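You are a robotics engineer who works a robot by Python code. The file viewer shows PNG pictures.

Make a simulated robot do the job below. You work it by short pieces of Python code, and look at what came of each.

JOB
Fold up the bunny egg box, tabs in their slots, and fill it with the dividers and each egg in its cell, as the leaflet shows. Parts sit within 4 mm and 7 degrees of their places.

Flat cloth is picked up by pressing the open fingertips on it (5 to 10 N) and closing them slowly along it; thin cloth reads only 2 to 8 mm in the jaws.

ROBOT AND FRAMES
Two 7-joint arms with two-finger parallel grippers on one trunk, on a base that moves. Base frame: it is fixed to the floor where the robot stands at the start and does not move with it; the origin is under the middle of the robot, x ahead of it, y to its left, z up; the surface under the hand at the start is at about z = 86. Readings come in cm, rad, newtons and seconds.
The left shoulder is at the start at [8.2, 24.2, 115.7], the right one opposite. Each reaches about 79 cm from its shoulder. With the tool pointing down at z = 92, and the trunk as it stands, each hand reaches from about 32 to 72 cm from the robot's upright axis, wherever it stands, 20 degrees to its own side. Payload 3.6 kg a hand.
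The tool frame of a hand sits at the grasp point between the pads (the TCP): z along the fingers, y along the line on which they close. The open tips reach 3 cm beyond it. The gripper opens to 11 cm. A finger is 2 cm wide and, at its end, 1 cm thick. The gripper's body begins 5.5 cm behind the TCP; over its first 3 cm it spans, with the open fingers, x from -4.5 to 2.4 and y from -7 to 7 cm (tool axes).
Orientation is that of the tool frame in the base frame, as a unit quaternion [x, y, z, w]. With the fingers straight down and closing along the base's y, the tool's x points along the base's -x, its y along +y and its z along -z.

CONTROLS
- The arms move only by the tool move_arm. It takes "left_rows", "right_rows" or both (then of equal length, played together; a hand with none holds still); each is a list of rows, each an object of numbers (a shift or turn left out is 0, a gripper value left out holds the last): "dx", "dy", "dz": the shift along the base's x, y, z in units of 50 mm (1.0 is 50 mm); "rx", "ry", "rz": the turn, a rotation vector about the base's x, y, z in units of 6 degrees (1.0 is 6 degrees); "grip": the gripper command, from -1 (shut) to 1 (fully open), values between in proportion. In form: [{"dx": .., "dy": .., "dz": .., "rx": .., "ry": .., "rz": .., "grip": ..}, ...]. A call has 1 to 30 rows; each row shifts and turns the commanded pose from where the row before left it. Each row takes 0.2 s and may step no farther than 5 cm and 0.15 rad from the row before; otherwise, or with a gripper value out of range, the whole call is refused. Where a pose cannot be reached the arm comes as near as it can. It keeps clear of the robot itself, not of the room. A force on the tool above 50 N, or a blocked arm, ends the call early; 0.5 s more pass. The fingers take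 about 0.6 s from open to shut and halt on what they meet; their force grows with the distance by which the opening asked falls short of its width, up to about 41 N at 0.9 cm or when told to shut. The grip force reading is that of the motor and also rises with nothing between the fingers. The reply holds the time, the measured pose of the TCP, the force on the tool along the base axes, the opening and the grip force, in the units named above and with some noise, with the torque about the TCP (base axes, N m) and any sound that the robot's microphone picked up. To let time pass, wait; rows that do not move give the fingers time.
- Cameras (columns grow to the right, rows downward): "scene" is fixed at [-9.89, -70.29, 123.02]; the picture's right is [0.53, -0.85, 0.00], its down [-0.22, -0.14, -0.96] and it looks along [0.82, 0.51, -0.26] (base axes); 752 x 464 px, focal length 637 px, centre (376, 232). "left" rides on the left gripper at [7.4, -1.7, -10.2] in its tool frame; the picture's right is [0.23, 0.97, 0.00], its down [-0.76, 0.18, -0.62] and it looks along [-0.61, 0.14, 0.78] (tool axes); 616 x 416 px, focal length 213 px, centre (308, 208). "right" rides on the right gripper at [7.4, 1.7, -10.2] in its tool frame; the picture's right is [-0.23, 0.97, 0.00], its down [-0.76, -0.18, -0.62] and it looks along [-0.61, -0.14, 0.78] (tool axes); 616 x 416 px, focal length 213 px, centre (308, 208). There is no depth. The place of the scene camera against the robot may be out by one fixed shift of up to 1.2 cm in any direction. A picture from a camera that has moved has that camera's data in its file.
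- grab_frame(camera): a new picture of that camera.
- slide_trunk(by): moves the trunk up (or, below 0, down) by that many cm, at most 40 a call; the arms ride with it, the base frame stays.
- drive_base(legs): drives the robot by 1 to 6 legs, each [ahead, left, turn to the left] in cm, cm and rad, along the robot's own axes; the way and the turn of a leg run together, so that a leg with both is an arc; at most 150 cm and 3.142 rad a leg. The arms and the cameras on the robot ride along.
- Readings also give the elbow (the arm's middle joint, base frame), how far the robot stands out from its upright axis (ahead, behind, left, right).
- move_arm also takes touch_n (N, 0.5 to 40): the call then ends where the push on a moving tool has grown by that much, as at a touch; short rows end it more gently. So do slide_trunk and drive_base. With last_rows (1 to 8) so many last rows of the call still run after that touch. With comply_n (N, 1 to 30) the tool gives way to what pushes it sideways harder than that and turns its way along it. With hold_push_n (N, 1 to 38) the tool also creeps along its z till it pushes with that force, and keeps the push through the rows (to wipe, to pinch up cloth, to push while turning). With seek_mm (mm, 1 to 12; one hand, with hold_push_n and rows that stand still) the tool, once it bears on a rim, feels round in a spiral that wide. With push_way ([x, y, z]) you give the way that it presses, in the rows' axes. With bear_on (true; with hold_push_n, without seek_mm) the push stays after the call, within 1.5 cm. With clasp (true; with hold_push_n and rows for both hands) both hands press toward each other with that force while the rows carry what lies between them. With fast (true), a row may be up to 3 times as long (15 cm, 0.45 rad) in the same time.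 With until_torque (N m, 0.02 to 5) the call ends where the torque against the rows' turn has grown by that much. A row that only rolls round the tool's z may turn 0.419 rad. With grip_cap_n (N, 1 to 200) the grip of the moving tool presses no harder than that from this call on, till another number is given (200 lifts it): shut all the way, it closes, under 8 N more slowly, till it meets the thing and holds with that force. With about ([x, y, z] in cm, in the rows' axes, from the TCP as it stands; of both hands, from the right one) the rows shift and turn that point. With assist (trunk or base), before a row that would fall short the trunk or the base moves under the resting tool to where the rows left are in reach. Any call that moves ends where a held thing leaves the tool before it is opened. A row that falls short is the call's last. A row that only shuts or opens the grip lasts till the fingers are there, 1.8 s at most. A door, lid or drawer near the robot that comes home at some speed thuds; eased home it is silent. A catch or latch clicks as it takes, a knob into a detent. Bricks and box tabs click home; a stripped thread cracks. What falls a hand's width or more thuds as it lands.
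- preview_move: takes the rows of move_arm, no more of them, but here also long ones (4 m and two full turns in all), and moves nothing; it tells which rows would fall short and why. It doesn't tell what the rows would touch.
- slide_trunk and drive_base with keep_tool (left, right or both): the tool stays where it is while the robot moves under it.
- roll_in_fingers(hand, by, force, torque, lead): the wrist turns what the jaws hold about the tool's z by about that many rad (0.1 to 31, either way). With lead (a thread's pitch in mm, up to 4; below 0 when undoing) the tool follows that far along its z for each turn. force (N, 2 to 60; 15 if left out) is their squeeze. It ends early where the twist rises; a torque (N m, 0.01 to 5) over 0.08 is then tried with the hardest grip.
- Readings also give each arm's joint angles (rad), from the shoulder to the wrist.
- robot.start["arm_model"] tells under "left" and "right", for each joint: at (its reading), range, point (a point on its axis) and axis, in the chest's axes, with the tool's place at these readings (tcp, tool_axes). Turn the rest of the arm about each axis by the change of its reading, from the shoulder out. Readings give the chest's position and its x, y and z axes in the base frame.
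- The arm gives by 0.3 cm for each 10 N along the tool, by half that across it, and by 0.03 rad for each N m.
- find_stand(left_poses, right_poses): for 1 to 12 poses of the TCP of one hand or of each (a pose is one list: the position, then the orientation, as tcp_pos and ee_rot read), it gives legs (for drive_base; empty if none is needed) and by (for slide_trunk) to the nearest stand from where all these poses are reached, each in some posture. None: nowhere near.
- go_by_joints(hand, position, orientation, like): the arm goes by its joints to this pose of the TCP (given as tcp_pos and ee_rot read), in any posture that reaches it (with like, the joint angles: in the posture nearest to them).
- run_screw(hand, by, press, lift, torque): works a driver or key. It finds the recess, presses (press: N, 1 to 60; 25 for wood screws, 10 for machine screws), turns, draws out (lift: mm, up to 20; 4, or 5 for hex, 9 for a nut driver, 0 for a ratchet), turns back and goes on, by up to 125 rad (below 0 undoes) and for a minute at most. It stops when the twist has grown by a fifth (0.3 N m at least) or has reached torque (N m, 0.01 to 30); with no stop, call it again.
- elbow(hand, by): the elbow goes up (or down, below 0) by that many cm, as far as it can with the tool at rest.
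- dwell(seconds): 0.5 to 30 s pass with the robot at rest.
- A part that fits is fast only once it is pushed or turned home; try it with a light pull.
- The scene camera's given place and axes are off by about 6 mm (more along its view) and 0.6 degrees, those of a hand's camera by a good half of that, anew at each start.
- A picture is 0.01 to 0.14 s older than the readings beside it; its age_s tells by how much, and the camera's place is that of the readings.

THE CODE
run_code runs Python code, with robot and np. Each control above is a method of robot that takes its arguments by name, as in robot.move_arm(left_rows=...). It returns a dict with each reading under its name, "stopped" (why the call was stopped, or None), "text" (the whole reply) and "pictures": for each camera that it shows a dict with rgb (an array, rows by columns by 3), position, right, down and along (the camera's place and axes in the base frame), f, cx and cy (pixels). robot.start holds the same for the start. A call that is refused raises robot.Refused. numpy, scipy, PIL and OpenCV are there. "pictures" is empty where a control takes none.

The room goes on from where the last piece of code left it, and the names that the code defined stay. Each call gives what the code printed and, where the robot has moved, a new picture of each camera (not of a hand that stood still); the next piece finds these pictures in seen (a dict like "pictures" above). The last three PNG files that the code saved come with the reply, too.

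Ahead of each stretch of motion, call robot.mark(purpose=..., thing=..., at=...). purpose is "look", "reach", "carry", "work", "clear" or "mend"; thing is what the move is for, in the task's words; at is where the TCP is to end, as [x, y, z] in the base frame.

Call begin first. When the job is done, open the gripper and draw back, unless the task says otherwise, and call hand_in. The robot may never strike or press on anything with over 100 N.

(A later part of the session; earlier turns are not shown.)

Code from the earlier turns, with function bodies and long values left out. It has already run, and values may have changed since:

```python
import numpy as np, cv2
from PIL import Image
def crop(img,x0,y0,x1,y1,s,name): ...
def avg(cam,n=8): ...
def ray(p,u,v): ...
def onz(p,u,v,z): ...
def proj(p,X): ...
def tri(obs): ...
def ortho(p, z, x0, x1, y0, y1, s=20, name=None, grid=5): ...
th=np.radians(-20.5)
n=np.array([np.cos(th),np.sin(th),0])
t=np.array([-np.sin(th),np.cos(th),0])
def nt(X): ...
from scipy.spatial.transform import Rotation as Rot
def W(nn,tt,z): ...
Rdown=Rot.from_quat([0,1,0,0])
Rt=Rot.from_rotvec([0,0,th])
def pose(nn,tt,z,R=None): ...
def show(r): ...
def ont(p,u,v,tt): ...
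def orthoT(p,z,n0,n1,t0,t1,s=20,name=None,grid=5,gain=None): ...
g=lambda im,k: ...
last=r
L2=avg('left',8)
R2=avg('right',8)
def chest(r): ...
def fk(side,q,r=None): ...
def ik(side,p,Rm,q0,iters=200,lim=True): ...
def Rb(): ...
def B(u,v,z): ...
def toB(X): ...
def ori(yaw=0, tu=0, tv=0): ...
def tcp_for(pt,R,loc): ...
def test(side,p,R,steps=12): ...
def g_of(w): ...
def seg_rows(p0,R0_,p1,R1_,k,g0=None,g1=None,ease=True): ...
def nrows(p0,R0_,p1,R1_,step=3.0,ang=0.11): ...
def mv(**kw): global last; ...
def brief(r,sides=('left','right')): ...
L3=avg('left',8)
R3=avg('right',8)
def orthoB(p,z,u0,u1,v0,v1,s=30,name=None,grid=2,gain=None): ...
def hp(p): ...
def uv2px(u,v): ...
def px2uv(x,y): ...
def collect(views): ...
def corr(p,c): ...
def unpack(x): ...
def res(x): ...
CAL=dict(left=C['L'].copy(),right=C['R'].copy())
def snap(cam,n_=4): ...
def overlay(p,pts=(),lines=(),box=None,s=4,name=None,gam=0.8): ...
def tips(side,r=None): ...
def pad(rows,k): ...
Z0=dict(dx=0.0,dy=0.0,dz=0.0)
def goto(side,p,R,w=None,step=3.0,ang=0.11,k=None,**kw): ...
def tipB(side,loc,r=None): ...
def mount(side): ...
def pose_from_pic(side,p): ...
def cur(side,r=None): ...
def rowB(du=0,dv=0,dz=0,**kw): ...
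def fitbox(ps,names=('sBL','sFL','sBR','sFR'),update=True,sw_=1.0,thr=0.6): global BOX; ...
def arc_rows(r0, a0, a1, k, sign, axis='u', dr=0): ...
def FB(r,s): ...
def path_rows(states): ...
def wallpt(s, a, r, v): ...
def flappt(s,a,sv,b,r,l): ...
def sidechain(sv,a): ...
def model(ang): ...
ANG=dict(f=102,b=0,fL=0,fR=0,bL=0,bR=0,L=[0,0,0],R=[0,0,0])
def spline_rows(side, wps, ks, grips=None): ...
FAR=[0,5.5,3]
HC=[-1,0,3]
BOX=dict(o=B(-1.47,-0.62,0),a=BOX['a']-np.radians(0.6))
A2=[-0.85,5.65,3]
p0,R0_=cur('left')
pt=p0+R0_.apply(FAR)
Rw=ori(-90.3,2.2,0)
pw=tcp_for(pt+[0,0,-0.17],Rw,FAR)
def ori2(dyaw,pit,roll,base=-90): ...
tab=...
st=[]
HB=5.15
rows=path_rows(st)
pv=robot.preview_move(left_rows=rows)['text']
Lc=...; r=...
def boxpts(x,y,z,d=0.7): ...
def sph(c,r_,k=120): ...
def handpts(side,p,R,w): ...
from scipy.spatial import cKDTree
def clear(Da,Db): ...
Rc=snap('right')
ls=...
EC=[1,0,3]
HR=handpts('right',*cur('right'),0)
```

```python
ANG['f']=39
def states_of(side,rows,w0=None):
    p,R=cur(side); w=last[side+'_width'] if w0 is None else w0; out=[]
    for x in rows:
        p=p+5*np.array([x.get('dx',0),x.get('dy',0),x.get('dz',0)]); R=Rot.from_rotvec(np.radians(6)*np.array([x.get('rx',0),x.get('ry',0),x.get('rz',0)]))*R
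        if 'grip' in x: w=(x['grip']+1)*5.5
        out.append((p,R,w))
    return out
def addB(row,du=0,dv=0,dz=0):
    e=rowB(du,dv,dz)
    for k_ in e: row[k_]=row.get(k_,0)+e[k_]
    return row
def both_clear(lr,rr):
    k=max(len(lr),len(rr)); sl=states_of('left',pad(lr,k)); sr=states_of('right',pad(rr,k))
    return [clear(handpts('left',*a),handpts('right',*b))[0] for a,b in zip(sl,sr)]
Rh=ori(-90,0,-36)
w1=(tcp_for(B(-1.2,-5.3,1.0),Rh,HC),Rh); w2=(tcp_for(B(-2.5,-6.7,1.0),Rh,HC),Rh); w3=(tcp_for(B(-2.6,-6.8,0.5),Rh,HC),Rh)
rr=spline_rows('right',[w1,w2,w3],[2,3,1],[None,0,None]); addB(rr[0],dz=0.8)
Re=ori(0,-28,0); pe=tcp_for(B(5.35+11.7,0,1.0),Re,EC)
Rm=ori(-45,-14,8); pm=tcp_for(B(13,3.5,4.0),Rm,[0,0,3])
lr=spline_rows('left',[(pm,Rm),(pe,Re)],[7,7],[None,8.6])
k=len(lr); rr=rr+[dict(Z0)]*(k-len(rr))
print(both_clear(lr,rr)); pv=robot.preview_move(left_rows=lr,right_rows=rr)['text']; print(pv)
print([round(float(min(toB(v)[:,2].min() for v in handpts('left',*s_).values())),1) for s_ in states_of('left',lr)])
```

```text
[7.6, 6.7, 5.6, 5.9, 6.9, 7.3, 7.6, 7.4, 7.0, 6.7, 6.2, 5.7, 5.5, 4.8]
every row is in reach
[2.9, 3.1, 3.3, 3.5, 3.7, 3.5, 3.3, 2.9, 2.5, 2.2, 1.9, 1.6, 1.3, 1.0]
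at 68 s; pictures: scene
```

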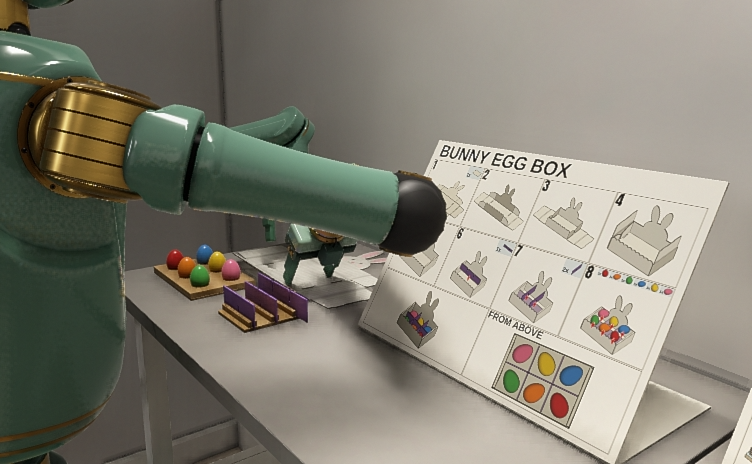

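```python
print(max(float((np.vstack(list(handpts('left',*s_).values()))@n).max()) for s_ in states_of('left',lr)))
robot.mark(purpose='reach',thing='bunny ears of the back wall',at=list(map(float,pe)))
r=mv(left_rows=lr,right_rows=rr); brief(r); print(tipB('right',HC),tipB('left',EC))
robot.mark(purpose='work',thing='hold the box floor down',at=list(map(float,w3[0])))
r=mv(right_rows=[Z0]*4,hold_push_n=15,push_way=[0,0,-1],bear_on=True); brief(r,['right']); print(tipB('right',HC))
Lc=snap('left'); Rc=snap('right'); fitbox([Lc,Rc],names=('sBL','sFL','sBR','sFR','hR'),update=False)
overlay(Lc,lines=model(ANG),pts=tips('left'),box=(150,0,480,260),s=4,name='a.png',gam=0.7); orthoB(Lc,0.2,8,22,-8,8,60,'b.png',grid=1);
```

```text
92.24177743278864
t 71.7 stopped: None
  left tcpB [16.78  0.12  4.33] z_ax [ 0.472 -0.001 -0.881] F [ 0.2  0.8 -0.8] M [-0.03  0.04  0.01] w 8.59 gf 0.0 q [ 1.45 -0.16 -1.18  0.65  1.18 -1.38  0.97] elb [ 55.2  40.  107.8]
  right tcpB [-2.47 -7.71  3.25] z_ax [ 0.008  0.577 -0.817] F [ 0.2 -0.9  4.4] M [-0.02 -0.01  0.  ] w 0.01 gf 30.5 q [ 1.41  0.72 -1.51  1.89 -2.02  1.04 -0.48] elb [ 59.6 -19.1 107.9]
  > left joints allow a turn about the tool's z of: [4.014, -2.094]
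  > right joints allow a turn about the tool's z of: [4.189, -2.618]
  > stops so far: 1, the hardest at 69 N
[-2.46 -6.8   0.22] [17.32  0.12  1.21]
t 72.7 stopped: None
  right tcpB [-2.48 -7.66  3.07] z_ax [ 0.01   0.582 -0.813] F [-2.4 -1.1 14.7] M [ 0.12  0.03 -0.02] w 0.01 gf 30.8 q [ 1.41  0.73 -1.51  1.89 -2.01  1.03 -0.48] elb [ 59.5 -19.1 107.6]
  > right joints allow a turn about the tool's z of: [4.189, -2.618]
  > stops so far: 1, the hardest at 69 N
[-2.46 -6.72  0.05]
   sBR [-0.08  0.13] 0.88
   hR [-0.16  0.25] 0.95
shift [-0.22  0.08] turn 0.97 res 0.01
at 73 s; pictures: scene, right, left, a.png, b.png
```

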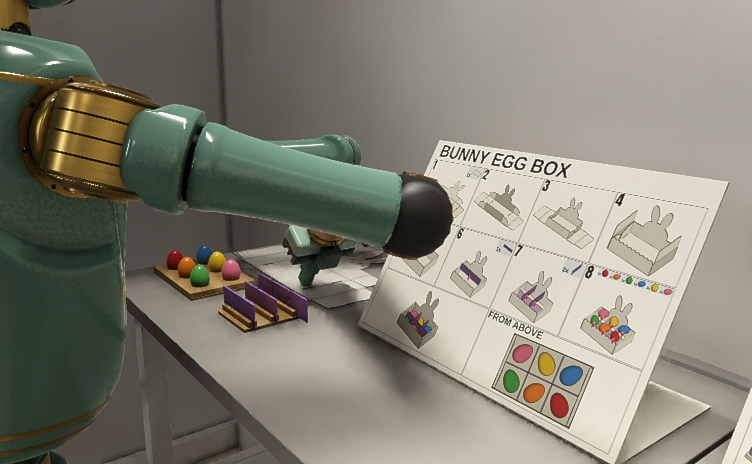

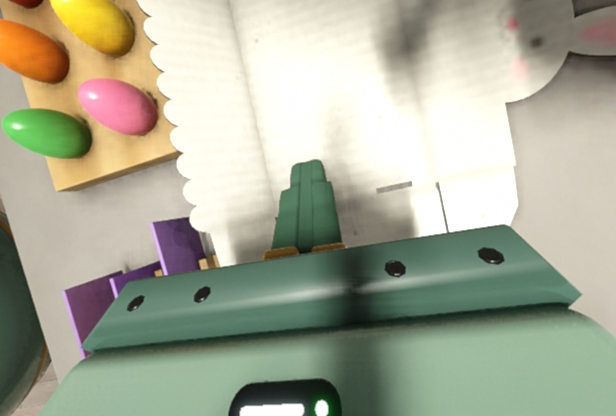

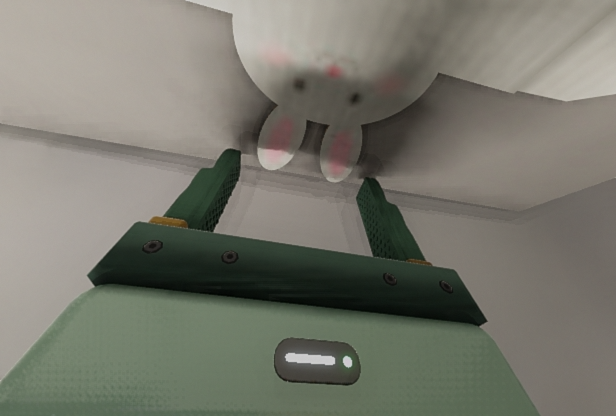

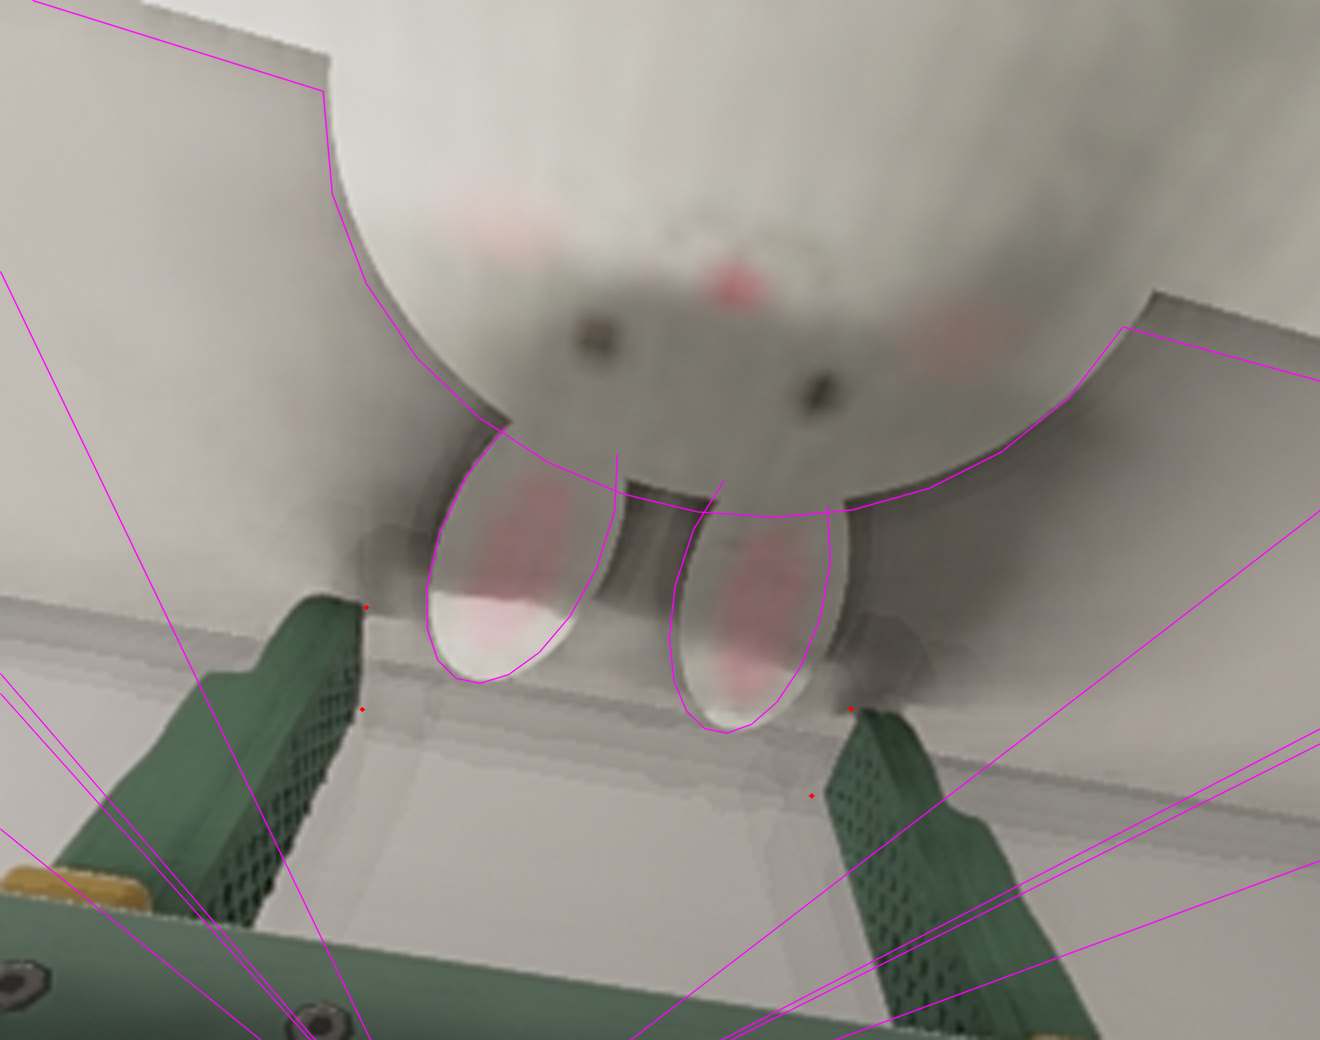

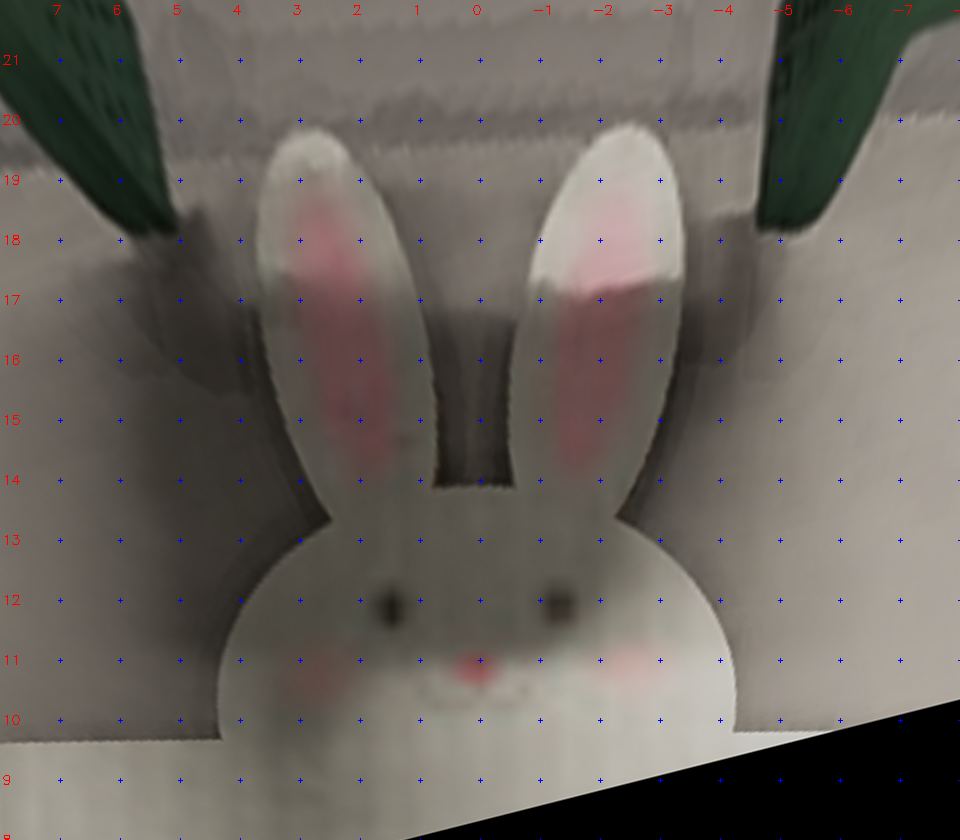

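```python
BOX=dict(o=B(-0.25,-0.1,0),a=BOX['a']+np.radians(0.9))
robot.mark(purpose='reach',thing='bunny ears of the back wall',at=list(map(float,cur('left')[0]-[0,0,1.1])))
r=mv(left_rows=[rowB(du=-0.2,dv=-0.05,dz=-0.4),rowB(dz=-0.35)]+[rowB(dz=-0.12)]*8,touch_n=3); brief(r,['left']); print(tipB('left',[1,4,3]),tipB('left',[1,-4,3]))
r=mv(left_rows=[rowB(dz=-0.06),dict(Z0,grip=-1),Z0,Z0,Z0],grip_cap_n=14); brief(r); print(tipB('left',[1,4,3]),tipB('left',[1,-4,3]))
Lc=snap('left'); overlay(Lc,pts=tips('left'),box=(200,90,420,240),s=6,name='a.png',gam=0.6);
```

```text
t 74.9 stopped: stopped in row 8 (left hand): the force on the tool changed by as much as was asked; the commanded pose now lies on the row's line, as far along as the tool got
  left tcpB [16.71 -0.18  3.13] z_ax [ 0.471 -0.006 -0.882] F [-0.6  0.3 -0.6] M [-0.01 -0.05 -0.03] w 8.59 gf 0.0 q [ 1.43 -0.16 -1.18  0.65  1.16 -1.36  0.96] elb [ 55.2  40.  107.4]
  > left joints allow a turn about the tool's z of: [4.014, -2.094]
  > stops so far: 1, the hardest at 69 N
  > stopped in row 8 (left hand): the force on the tool changed by as much as was asked; the commanded pose now lies on the row's line, as far along as the tool got
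[17.31  3.82  0.02] [17.18 -4.18  0.  ]
t 77.1 stopped: None
  left tcpB [16.81 -0.18  3.22] z_ax [ 0.475 -0.005 -0.88 ] F [0.5 1.5 2.9] M [-0.09 -0.04  0.01] w 7.01 gf 11.2 q [ 1.43 -0.16 -1.18  0.65  1.16 -1.36  0.96] elb [ 55.2  40.  107.4]
  right tcpB [-2.16 -7.59  3.25] z_ax [ 0.021  0.584 -0.811] F [ 0.7 -2.  15.4] M [ 0.12  0.02 -0.02] w 0.01 gf 30.6 q [ 1.41  0.73 -1.51  1.89 -2.02  1.03 -0.48] elb [ 59.5 -19.1 107.6]
  > left joints allow a turn about the tool's z of: [4.014, -2.094]
  > stops so far: 1, the hardest at 69 N
[17.41  3.82  0.11] [17.3  -4.18  0.1 ]
at 77 s; pictures: scene, left, a.png
```

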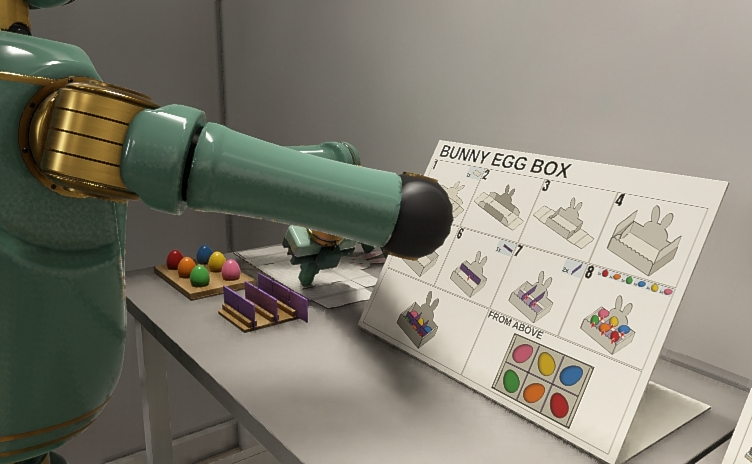

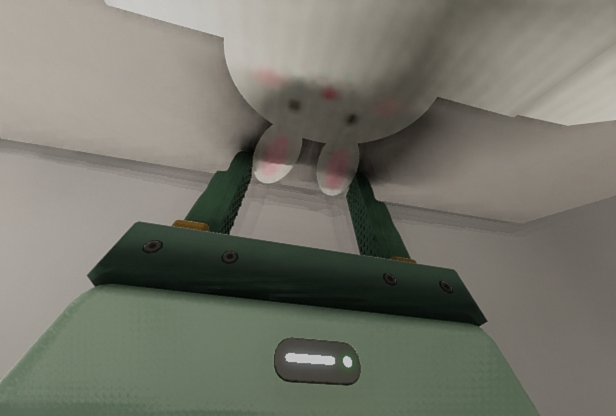

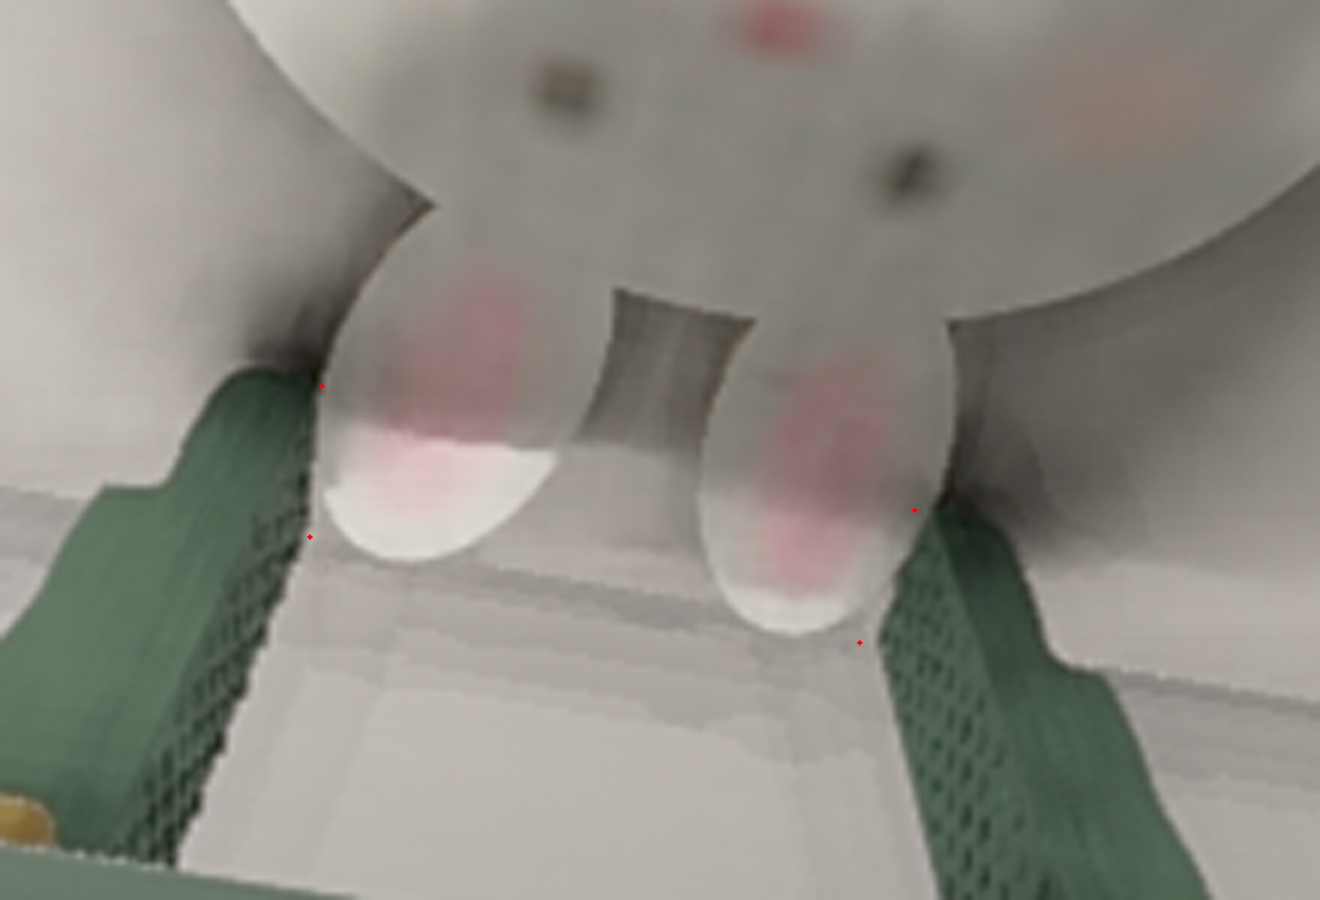

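```python
def earstate(a,tilt,r_=12.0,v=-0.18):
    R=ori(0,-tilt,0); return (tcp_for(B(*wallpt(1,a,r_,v)),R,EC),R)
HR=handpts('right',*cur('right'),0)
tabA=[(0,28),(7,25),(16,20),(26,14),(37,10),(48,8),(59,8),(70,8)]
tabB=[(70,8),(82,9),(94,12),(106,16),(118,21),(130,26),(141,30),(150,32),(157,32)]
st=[earstate(*x) for x in tabA]; rows=path_rows(st); addB(rows[0],dz=0.08)
print([clear(handpts('left',*earstate(*x),7.0),HR) for x in tabA+tabB])
pv=robot.preview_move(left_rows=rows)['text']; print(pv)
if pv.startswith('every'):
    robot.mark(purpose='work',thing='fold up the back wall',at=list(map(float,st[-1][0])))
    r=mv(left_rows=rows+[Z0]*2); brief(r); print(tipB('left',EC))
    Lc=snap('left'); overlay(Lc,tips('left'),box=(180,40,440,250),s=4.5,name='a.png',gam=0.6);
```

```text
[(4.5, 'wrist', 'cam'), (5.3, 'cam', 'body'), (4.4, 'cam', 'cam'), (4.3, 'cam', 'cam'), (4.6, 'cam', 'cam'), (4.8, 'cam', 'cam'), (4.9, 'cam', 'cam'), (5.3, 'cam', 'cam'), (5.3, 'cam', 'cam'), (3.5, 'body', 'cam'), (1.5, 'body', 'cam'), (0.3, 'fingers', 'cam'), (0.0, 'fingers', 'cam'), (0.6, 'body', 'cam'), (1.3, 'body', 'cam'), (2.7, 'body', 'cam'), (2.4, 'fingers', 'fingers')]
left hand would fall short: row 3 (row 3: joint 2 at its end (1 is at the shoulder); short by 1.7 cm and 0.087 rad; another posture of the arm reaches the last pose; with assist the robot looks for a place from which the rows are in reach)
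at 77 s; pictures: scene
```

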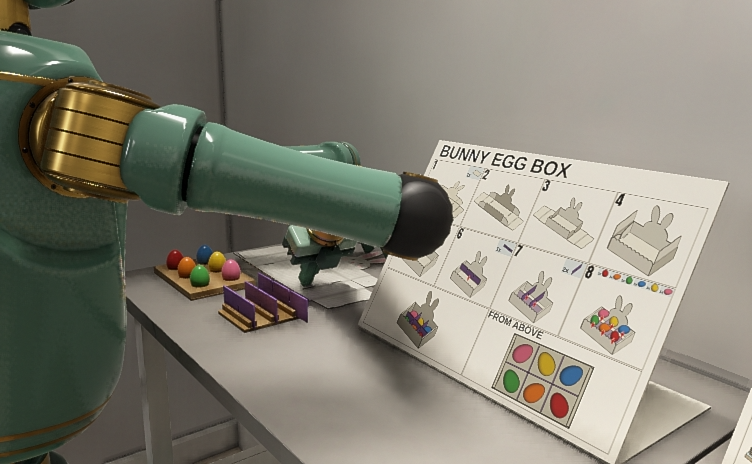

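```python
def earstate(a,tilt,roll=0,r_=12.0,v=-0.18):
    R=ori(0,-tilt,roll); return (tcp_for(B(*wallpt(1,a,r_,v)),R,EC),R)
tabA=[(0,28),(7,28),(16,27),(26,25),(37,22),(48,18),(59,14),(70,10)]
tabB=[(70,10,0),(82,8,3),(94,8,8),(106,12,11),(118,20,11),(130,27,9),(141,31,6),(150,32,3),(157,32,0)]
st=[earstate(*x) for x in tabA]; rows=path_rows(st); addB(rows[0],dz=0.08)
print([clear(handpts('left',*earstate(*x),7.0),HR)[0] for x in tabA+tabB])
print(robot.preview_move(left_rows=rows+path_rows([earstate(*x) for x in tabB]))['text'])
pv=robot.preview_move(left_rows=rows)['text']; print(pv)
if pv.startswith('every'):
    robot.mark(purpose='work',thing='fold up the back wall',at=list(map(float,st[-1][0])))
    r=mv(left_rows=rows+[Z0]*2); brief(r); print(tipB('left',EC))
    Lc=snap('left'); overlay(Lc,tips('left'),box=(180,40,440,250),s=4.5,name='a.png',gam=0.6);
```

```text
[4.5, 4.9, 4.3, 3.1, 2.5, 2.9, 3.9, 5.0, 5.0, 3.9, 2.9, 1.2, 1.1, 2.0, 1.9, 2.7, 2.4]
every row is in reach
every row is in reach
t 78.2 stopped: stopped in row 4 (left hand): the held thing left the tool; the commanded pose is now the measured one
  left tcpB [16.24 -0.21  6.58] z_ax [ 0.453 -0.008 -0.891] F [-0.4  0.2  0. ] M [-0.01 -0.    0.03] w 5.85 gf 0.1 q [ 1.46 -0.14 -1.13  0.73  1.21 -1.5   1.02] elb [ 55.6  40.9 108.2]
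  right tcpB [-2.15 -7.58  3.26] z_ax [ 0.02   0.583 -0.812] F [ 1.4 -1.  13.3] M [ 0.06 -0.01  0.01] w 0.01 gf 30.4 q [ 1.41  0.73 -1.51  1.89 -2.02  1.03 -0.48] elb [ 59.5 -19.1 107.6]
  > left joints allow a turn about the tool's z of: [4.014, -2.094]
  > stops so far: 1, the hardest at 69 N
  > stopped in row 4 (left hand): the held thing left the tool; the commanded pose is now the measured one
[16.7  -0.27  3.45]
at 80 s; pictures: scene, left, a.png
```

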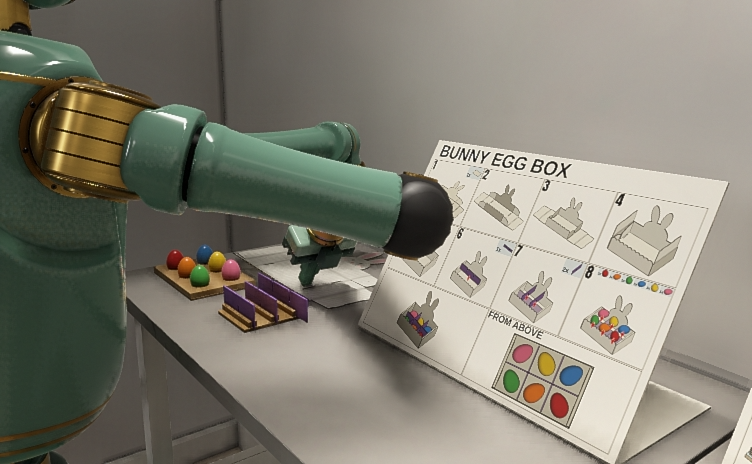

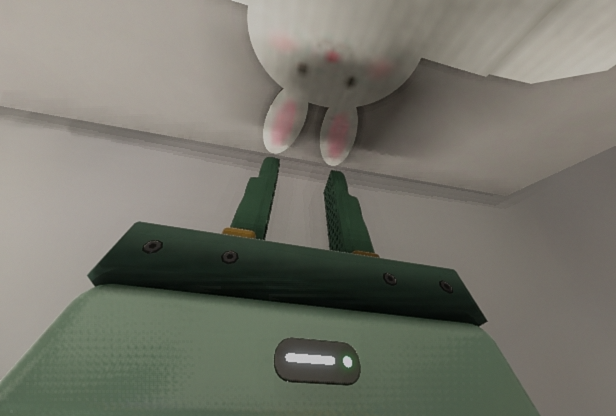

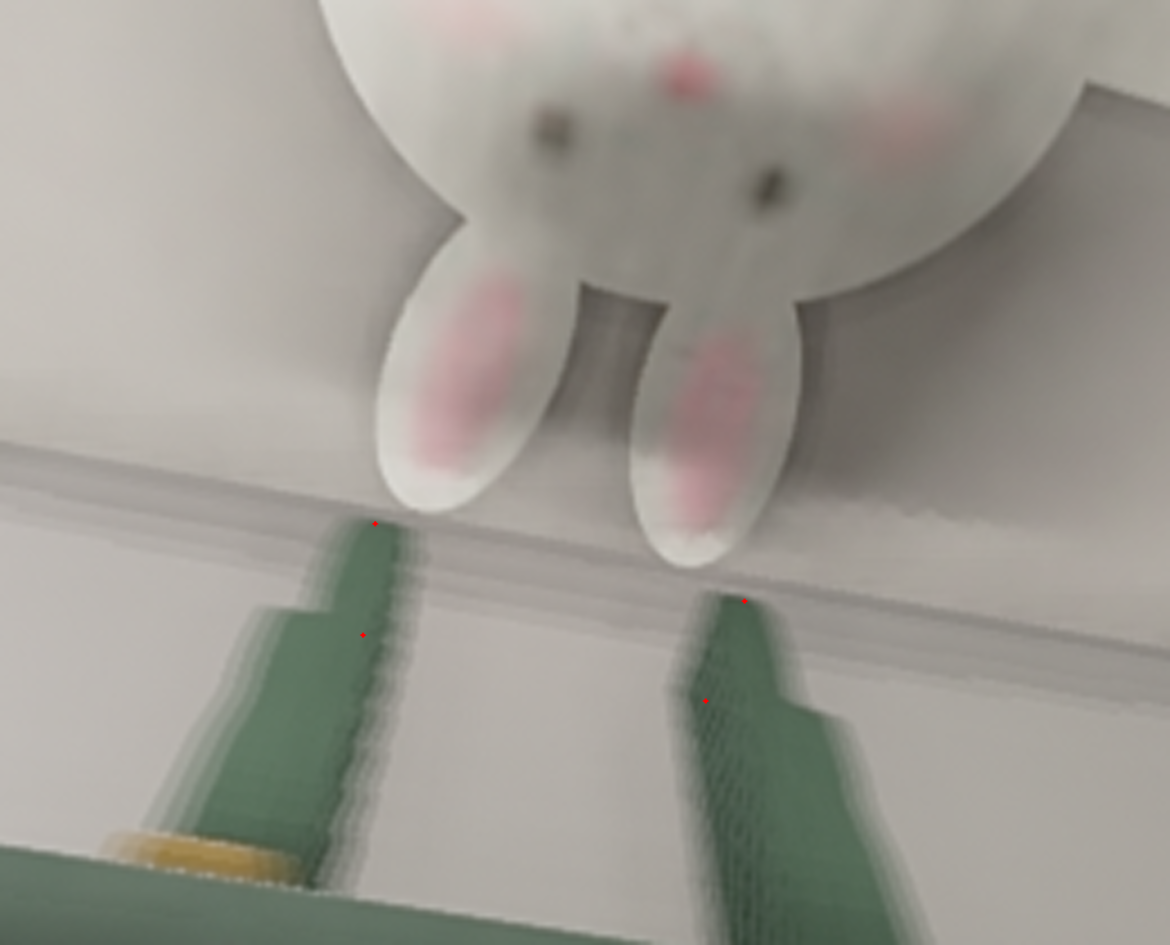

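```python
Lc=snap('left'); r=robot.dwell(seconds=0.5) if False else None
ims=[]
for p in (corr(L2,CAL['left']),corr(R2,CAL['right']),corr(L3,CAL['left']),corr(R3,CAL['right']),Lc):
    ims.append(orthoT(p,86.0,90,98,16,40,40,grid=1))
Image.fromarray(np.vstack(ims[:3])).save('a.png'); Image.fromarray(np.vstack(ims[3:])).save('b.png')
print(nt(BOX['o']),np.degrees(BOX['a']-th))
orthoB(Lc,0.2,8,22,-8,8,60,'c.png',grid=1);
```

```text
[72.6 26.5 86. ] -2.7884579658500135
at 82 s; pictures: a.png, b.png, c.png
```

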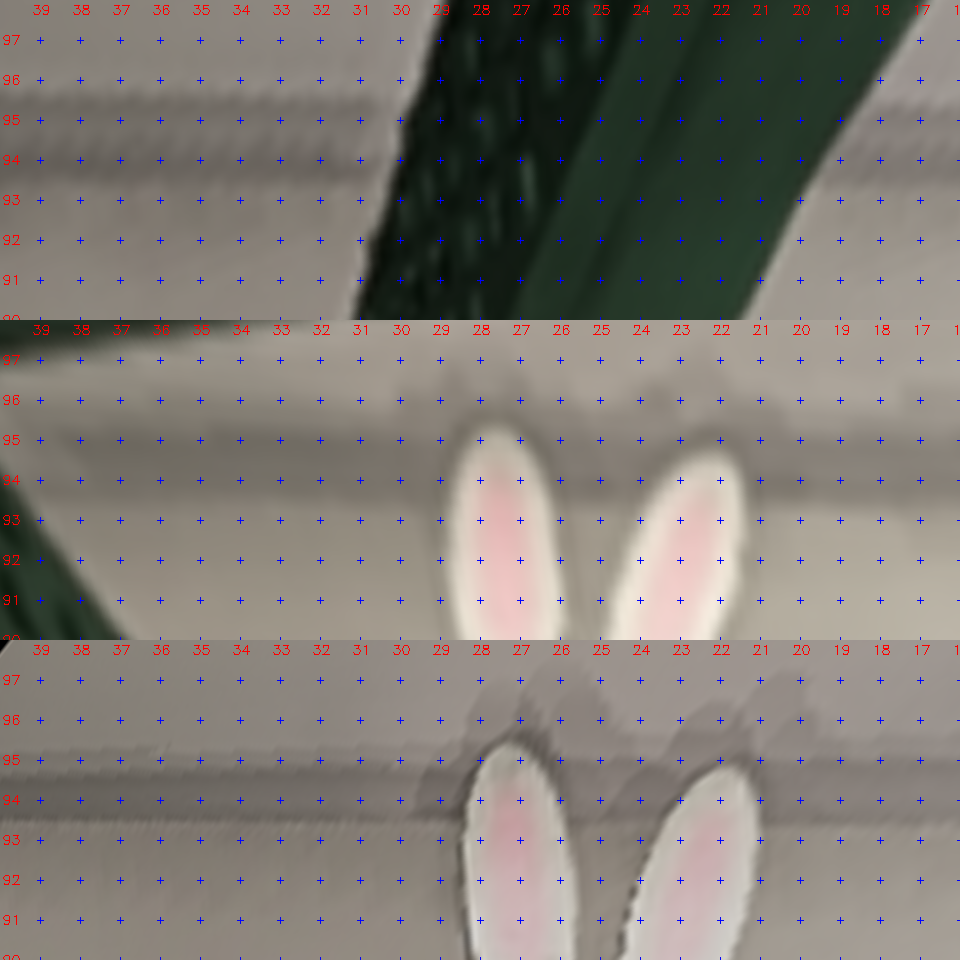

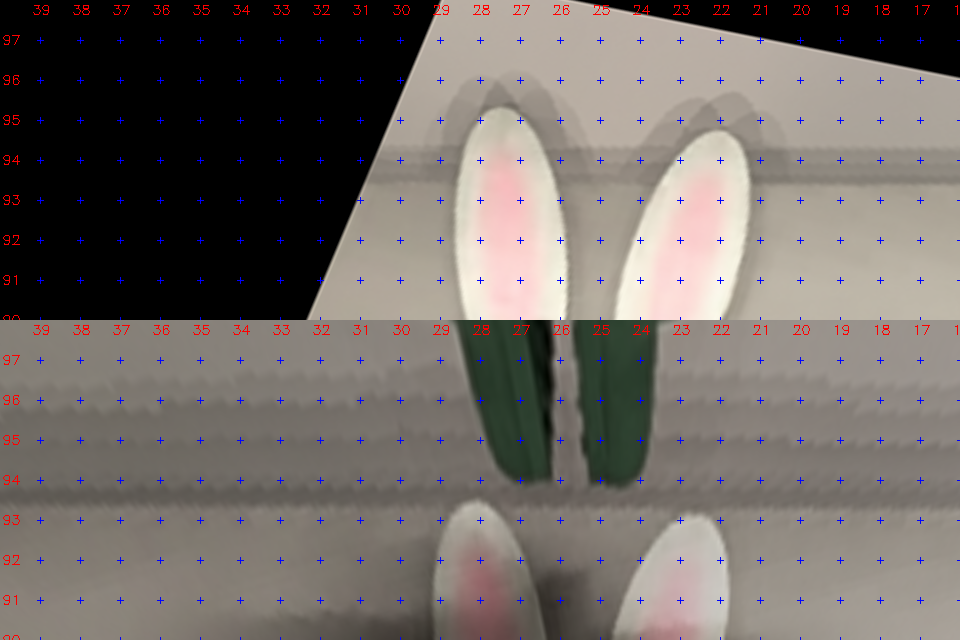

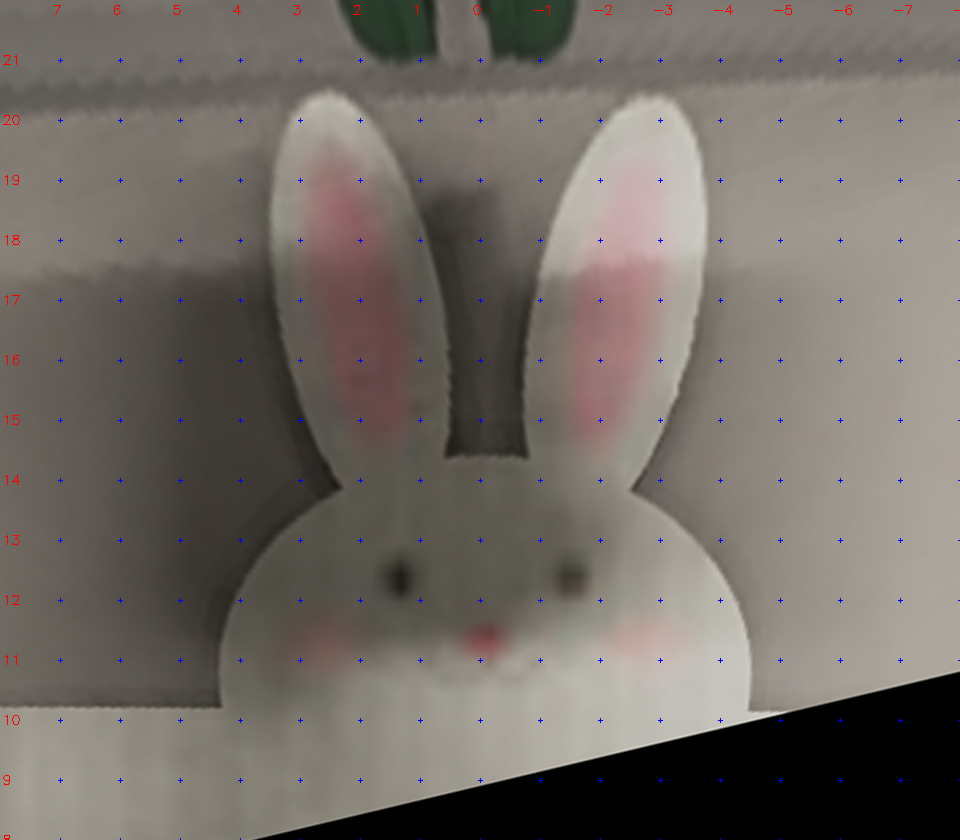

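```python
def rowT(dn=0,dt=0,dz=0,**kw):
    d=W(dn,dt,dz)/5; return dict(dx=float(d[0]),dy=float(d[1]),dz=float(d[2]),**kw)
robot.mark(purpose='mend',thing='slide the blank so that the ears overhang the table',at=list(map(float,cur('right')[0]+1.85*n)))
r=mv(right_rows=[Z0]+[rowT(dn=0.37)]*5+[Z0],hold_push_n=8,push_way=[0,0,-1],bear_on=True); brief(r,['right'])
Lc=snap('left'); Rc=snap('right'); orthoT(Lc,86.2,80,98,16,36,50,'a.png',grid=1)
orthoT(Rc,86.2,62,92,10,36,36,'b.png',grid=2);
```

```text
t 83.3 stopped: None
  right tcpB [-0.86 -7.44  3.23] z_ax [ 0.013  0.573 -0.819] F [-3.5  0.   7.8] M [0.06 0.11 0.05] w 0.01 gf 30.2 q [ 1.42  0.7  -1.5   1.82 -1.97  1.05 -0.55] elb [ 60.  -18.6 107.8]
  > right joints allow a turn about the tool's z of: [4.189, -2.443]
  > stops so far: 1, the hardest at 69 N
at 83 s; pictures: scene, right, left, a.png, b.png
```

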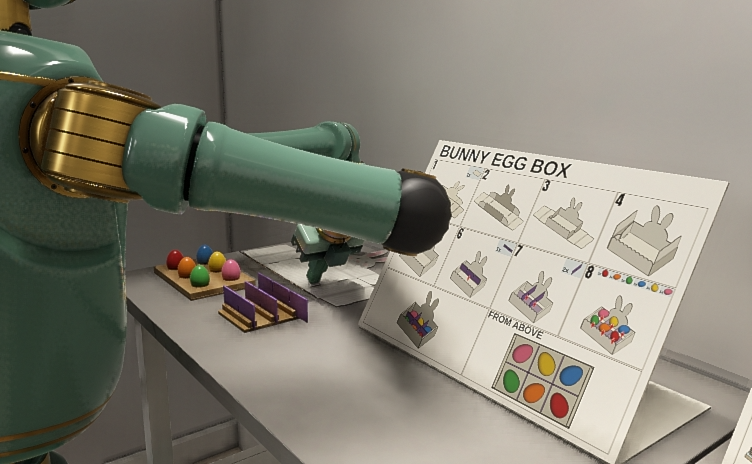

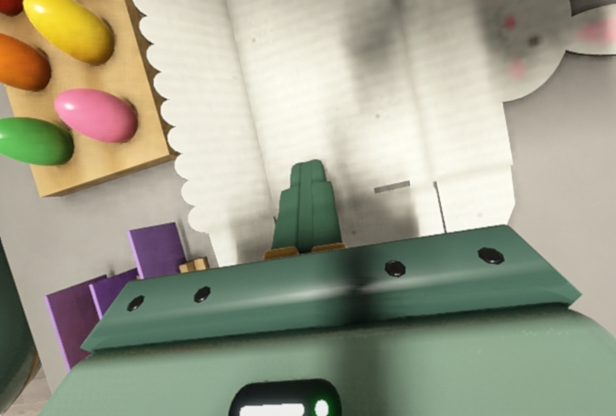

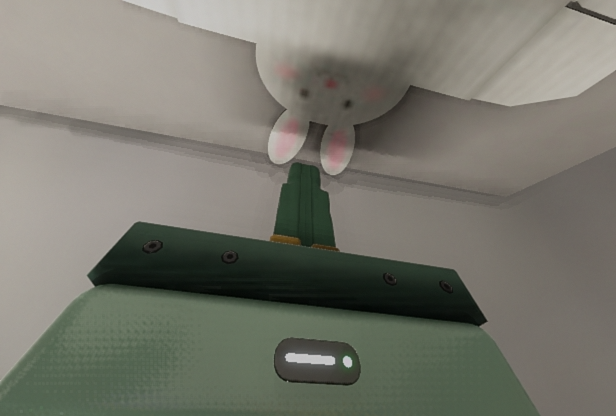

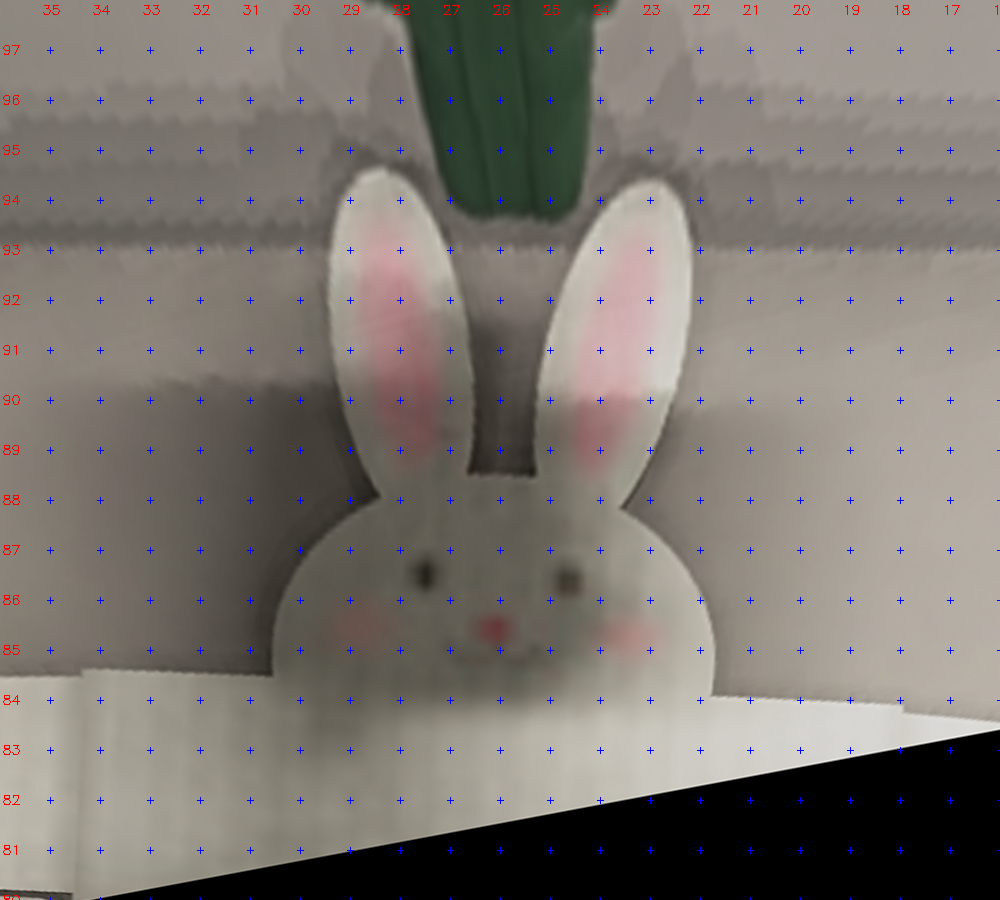

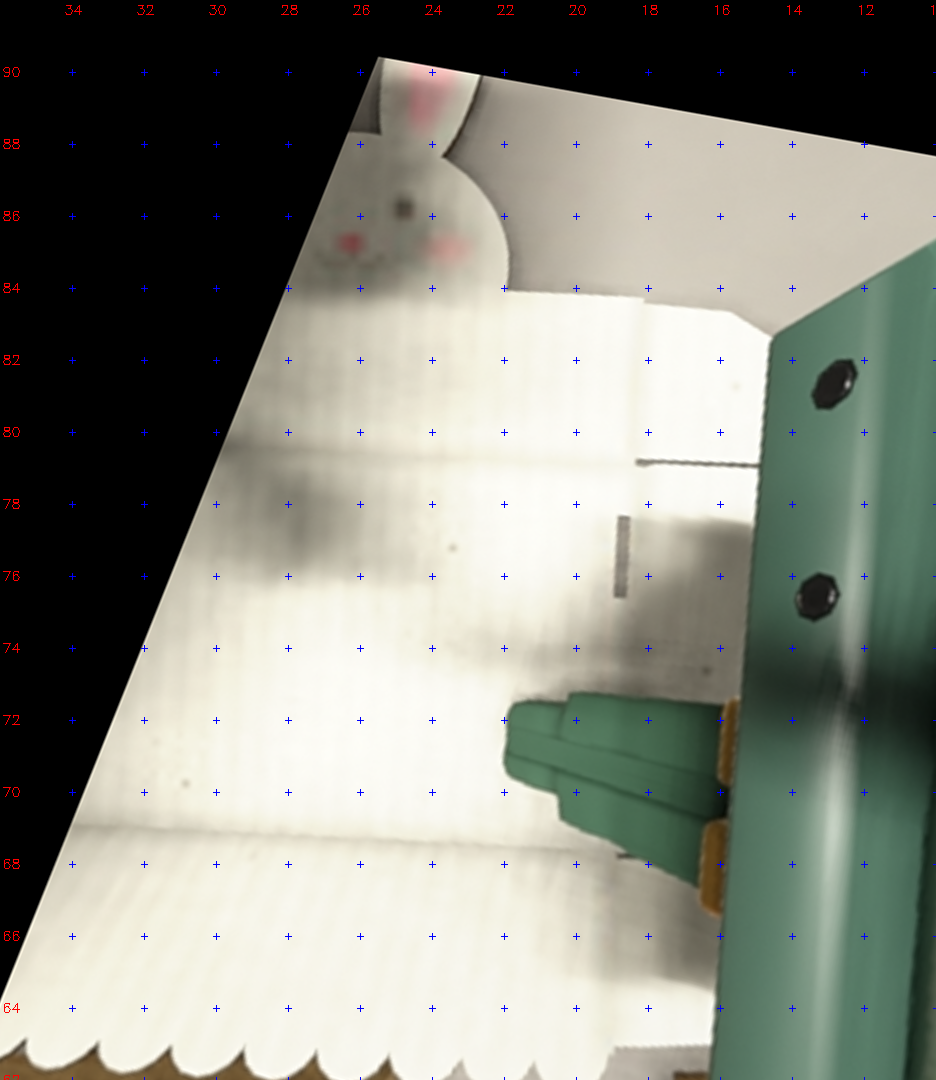

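```python
r=mv(right_rows=[rowT(dn=0.27)]*2+[Z0,rowT(dn=-0.1),Z0],hold_push_n=8,push_way=[0,0,-1],bear_on=True)
r=mv(right_rows=[Z0]*2,hold_push_n=14,push_way=[0,0,-1],bear_on=True); brief(r,['right'])
BOX=dict(o=BOX['o']+2.0*n+0.1*t,a=BOX['a'])
Lc=snap('left'); Rc=snap('right'); fitbox([Lc,Rc],names=('sBR','hR','cBR','hL','cBL'),update=False)
Re=Rt*Rot.from_rotvec([0,-np.radians(45),0])*Rdown
pe=tcp_for(W(93.8,25.75,86.7),Re,EC)
p0,R0_=cur('left'); rows=seg_rows(p0,R0_,pe,Re,6)
for i,x in enumerate(rows): x['grip']=g_of(min(8.8,3*(i+1)))
print(both_clear(rows,[Z0])); pv=robot.preview_move(left_rows=rows)['text']; print(pv)
robot.mark(purpose='reach',thing='bunny ears of the back wall',at=list(map(float,pe)))
r=mv(left_rows=rows,grip_cap_n=14); brief(r); p,R=cur('left'); print(nt(p+R.apply(EC)),np.round([(p+R.apply(EC))@n,(p+R.apply(EC))@t],2))
Lc=snap('left'); orthoT(Lc,86.2,84,98,18,34,60,'a.png',grid=1); overlay(Lc,pts=tips('left'),box=(200,90,420,240),s=6,name='b.png',gam=0.6);
```

```text
t 85.1 stopped: None
  right tcpB [-0.07 -7.53  3.23] z_ax [ 0.018  0.577 -0.817] F [-1.4  0.4 14.7] M [ 0.12  0.02 -0.01] w 0.01 gf 30.6 q [ 1.42  0.7  -1.5   1.79 -1.96  1.04 -0.57] elb [ 60.2 -18.3 107.9]
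  > right joints allow a turn about the tool's z of: [4.189, -2.443]
  > stops so far: 1, the hardest at 69 N
   hR [0.09 0.08] 0.96
   hL [0.04 0.  ] 0.96
   sBR [0.16 0.07] 0.89
   hR [0.19 0.15] 0.96
   cBR [0.23 0.09] 0.95
shift [0.1  0.01] turn 0.53 res 0.1
[3.9, 3.2, 2.5, 1.9, 1.5, 1.4]
every row is in reach
t 87.4 stopped: None
  left tcpB [17.81  0.1   3.58] z_ax [ 0.705  0.038 -0.708] F [ 0.8 -0.3  0.5] M [-0.   -0.02 -0.02] w 8.77 gf 0.2 q [ 1.38 -0.12 -1.26  0.74  0.81 -1.1   1.14] elb [ 54.5  41.  105.8]
  right tcpB [-2.07 -7.73  3.23] z_ax [ 0.018  0.577 -0.816] F [-0.5  0.4 14.7] M [0.12 0.04 0.01] w 0.01 gf 30.5 q [ 1.42  0.7  -1.5   1.79 -1.96  1.04 -0.57] elb [ 60.2 -18.3 107.9]
  > left joints allow a turn about the tool's z of: [4.363, -2.269]
  > stops so far: 1, the hardest at 69 N
[93.8 25.8 86.7] [93.84 25.85]
at 87 s; pictures: scene, right, left, a.png, b.png
```

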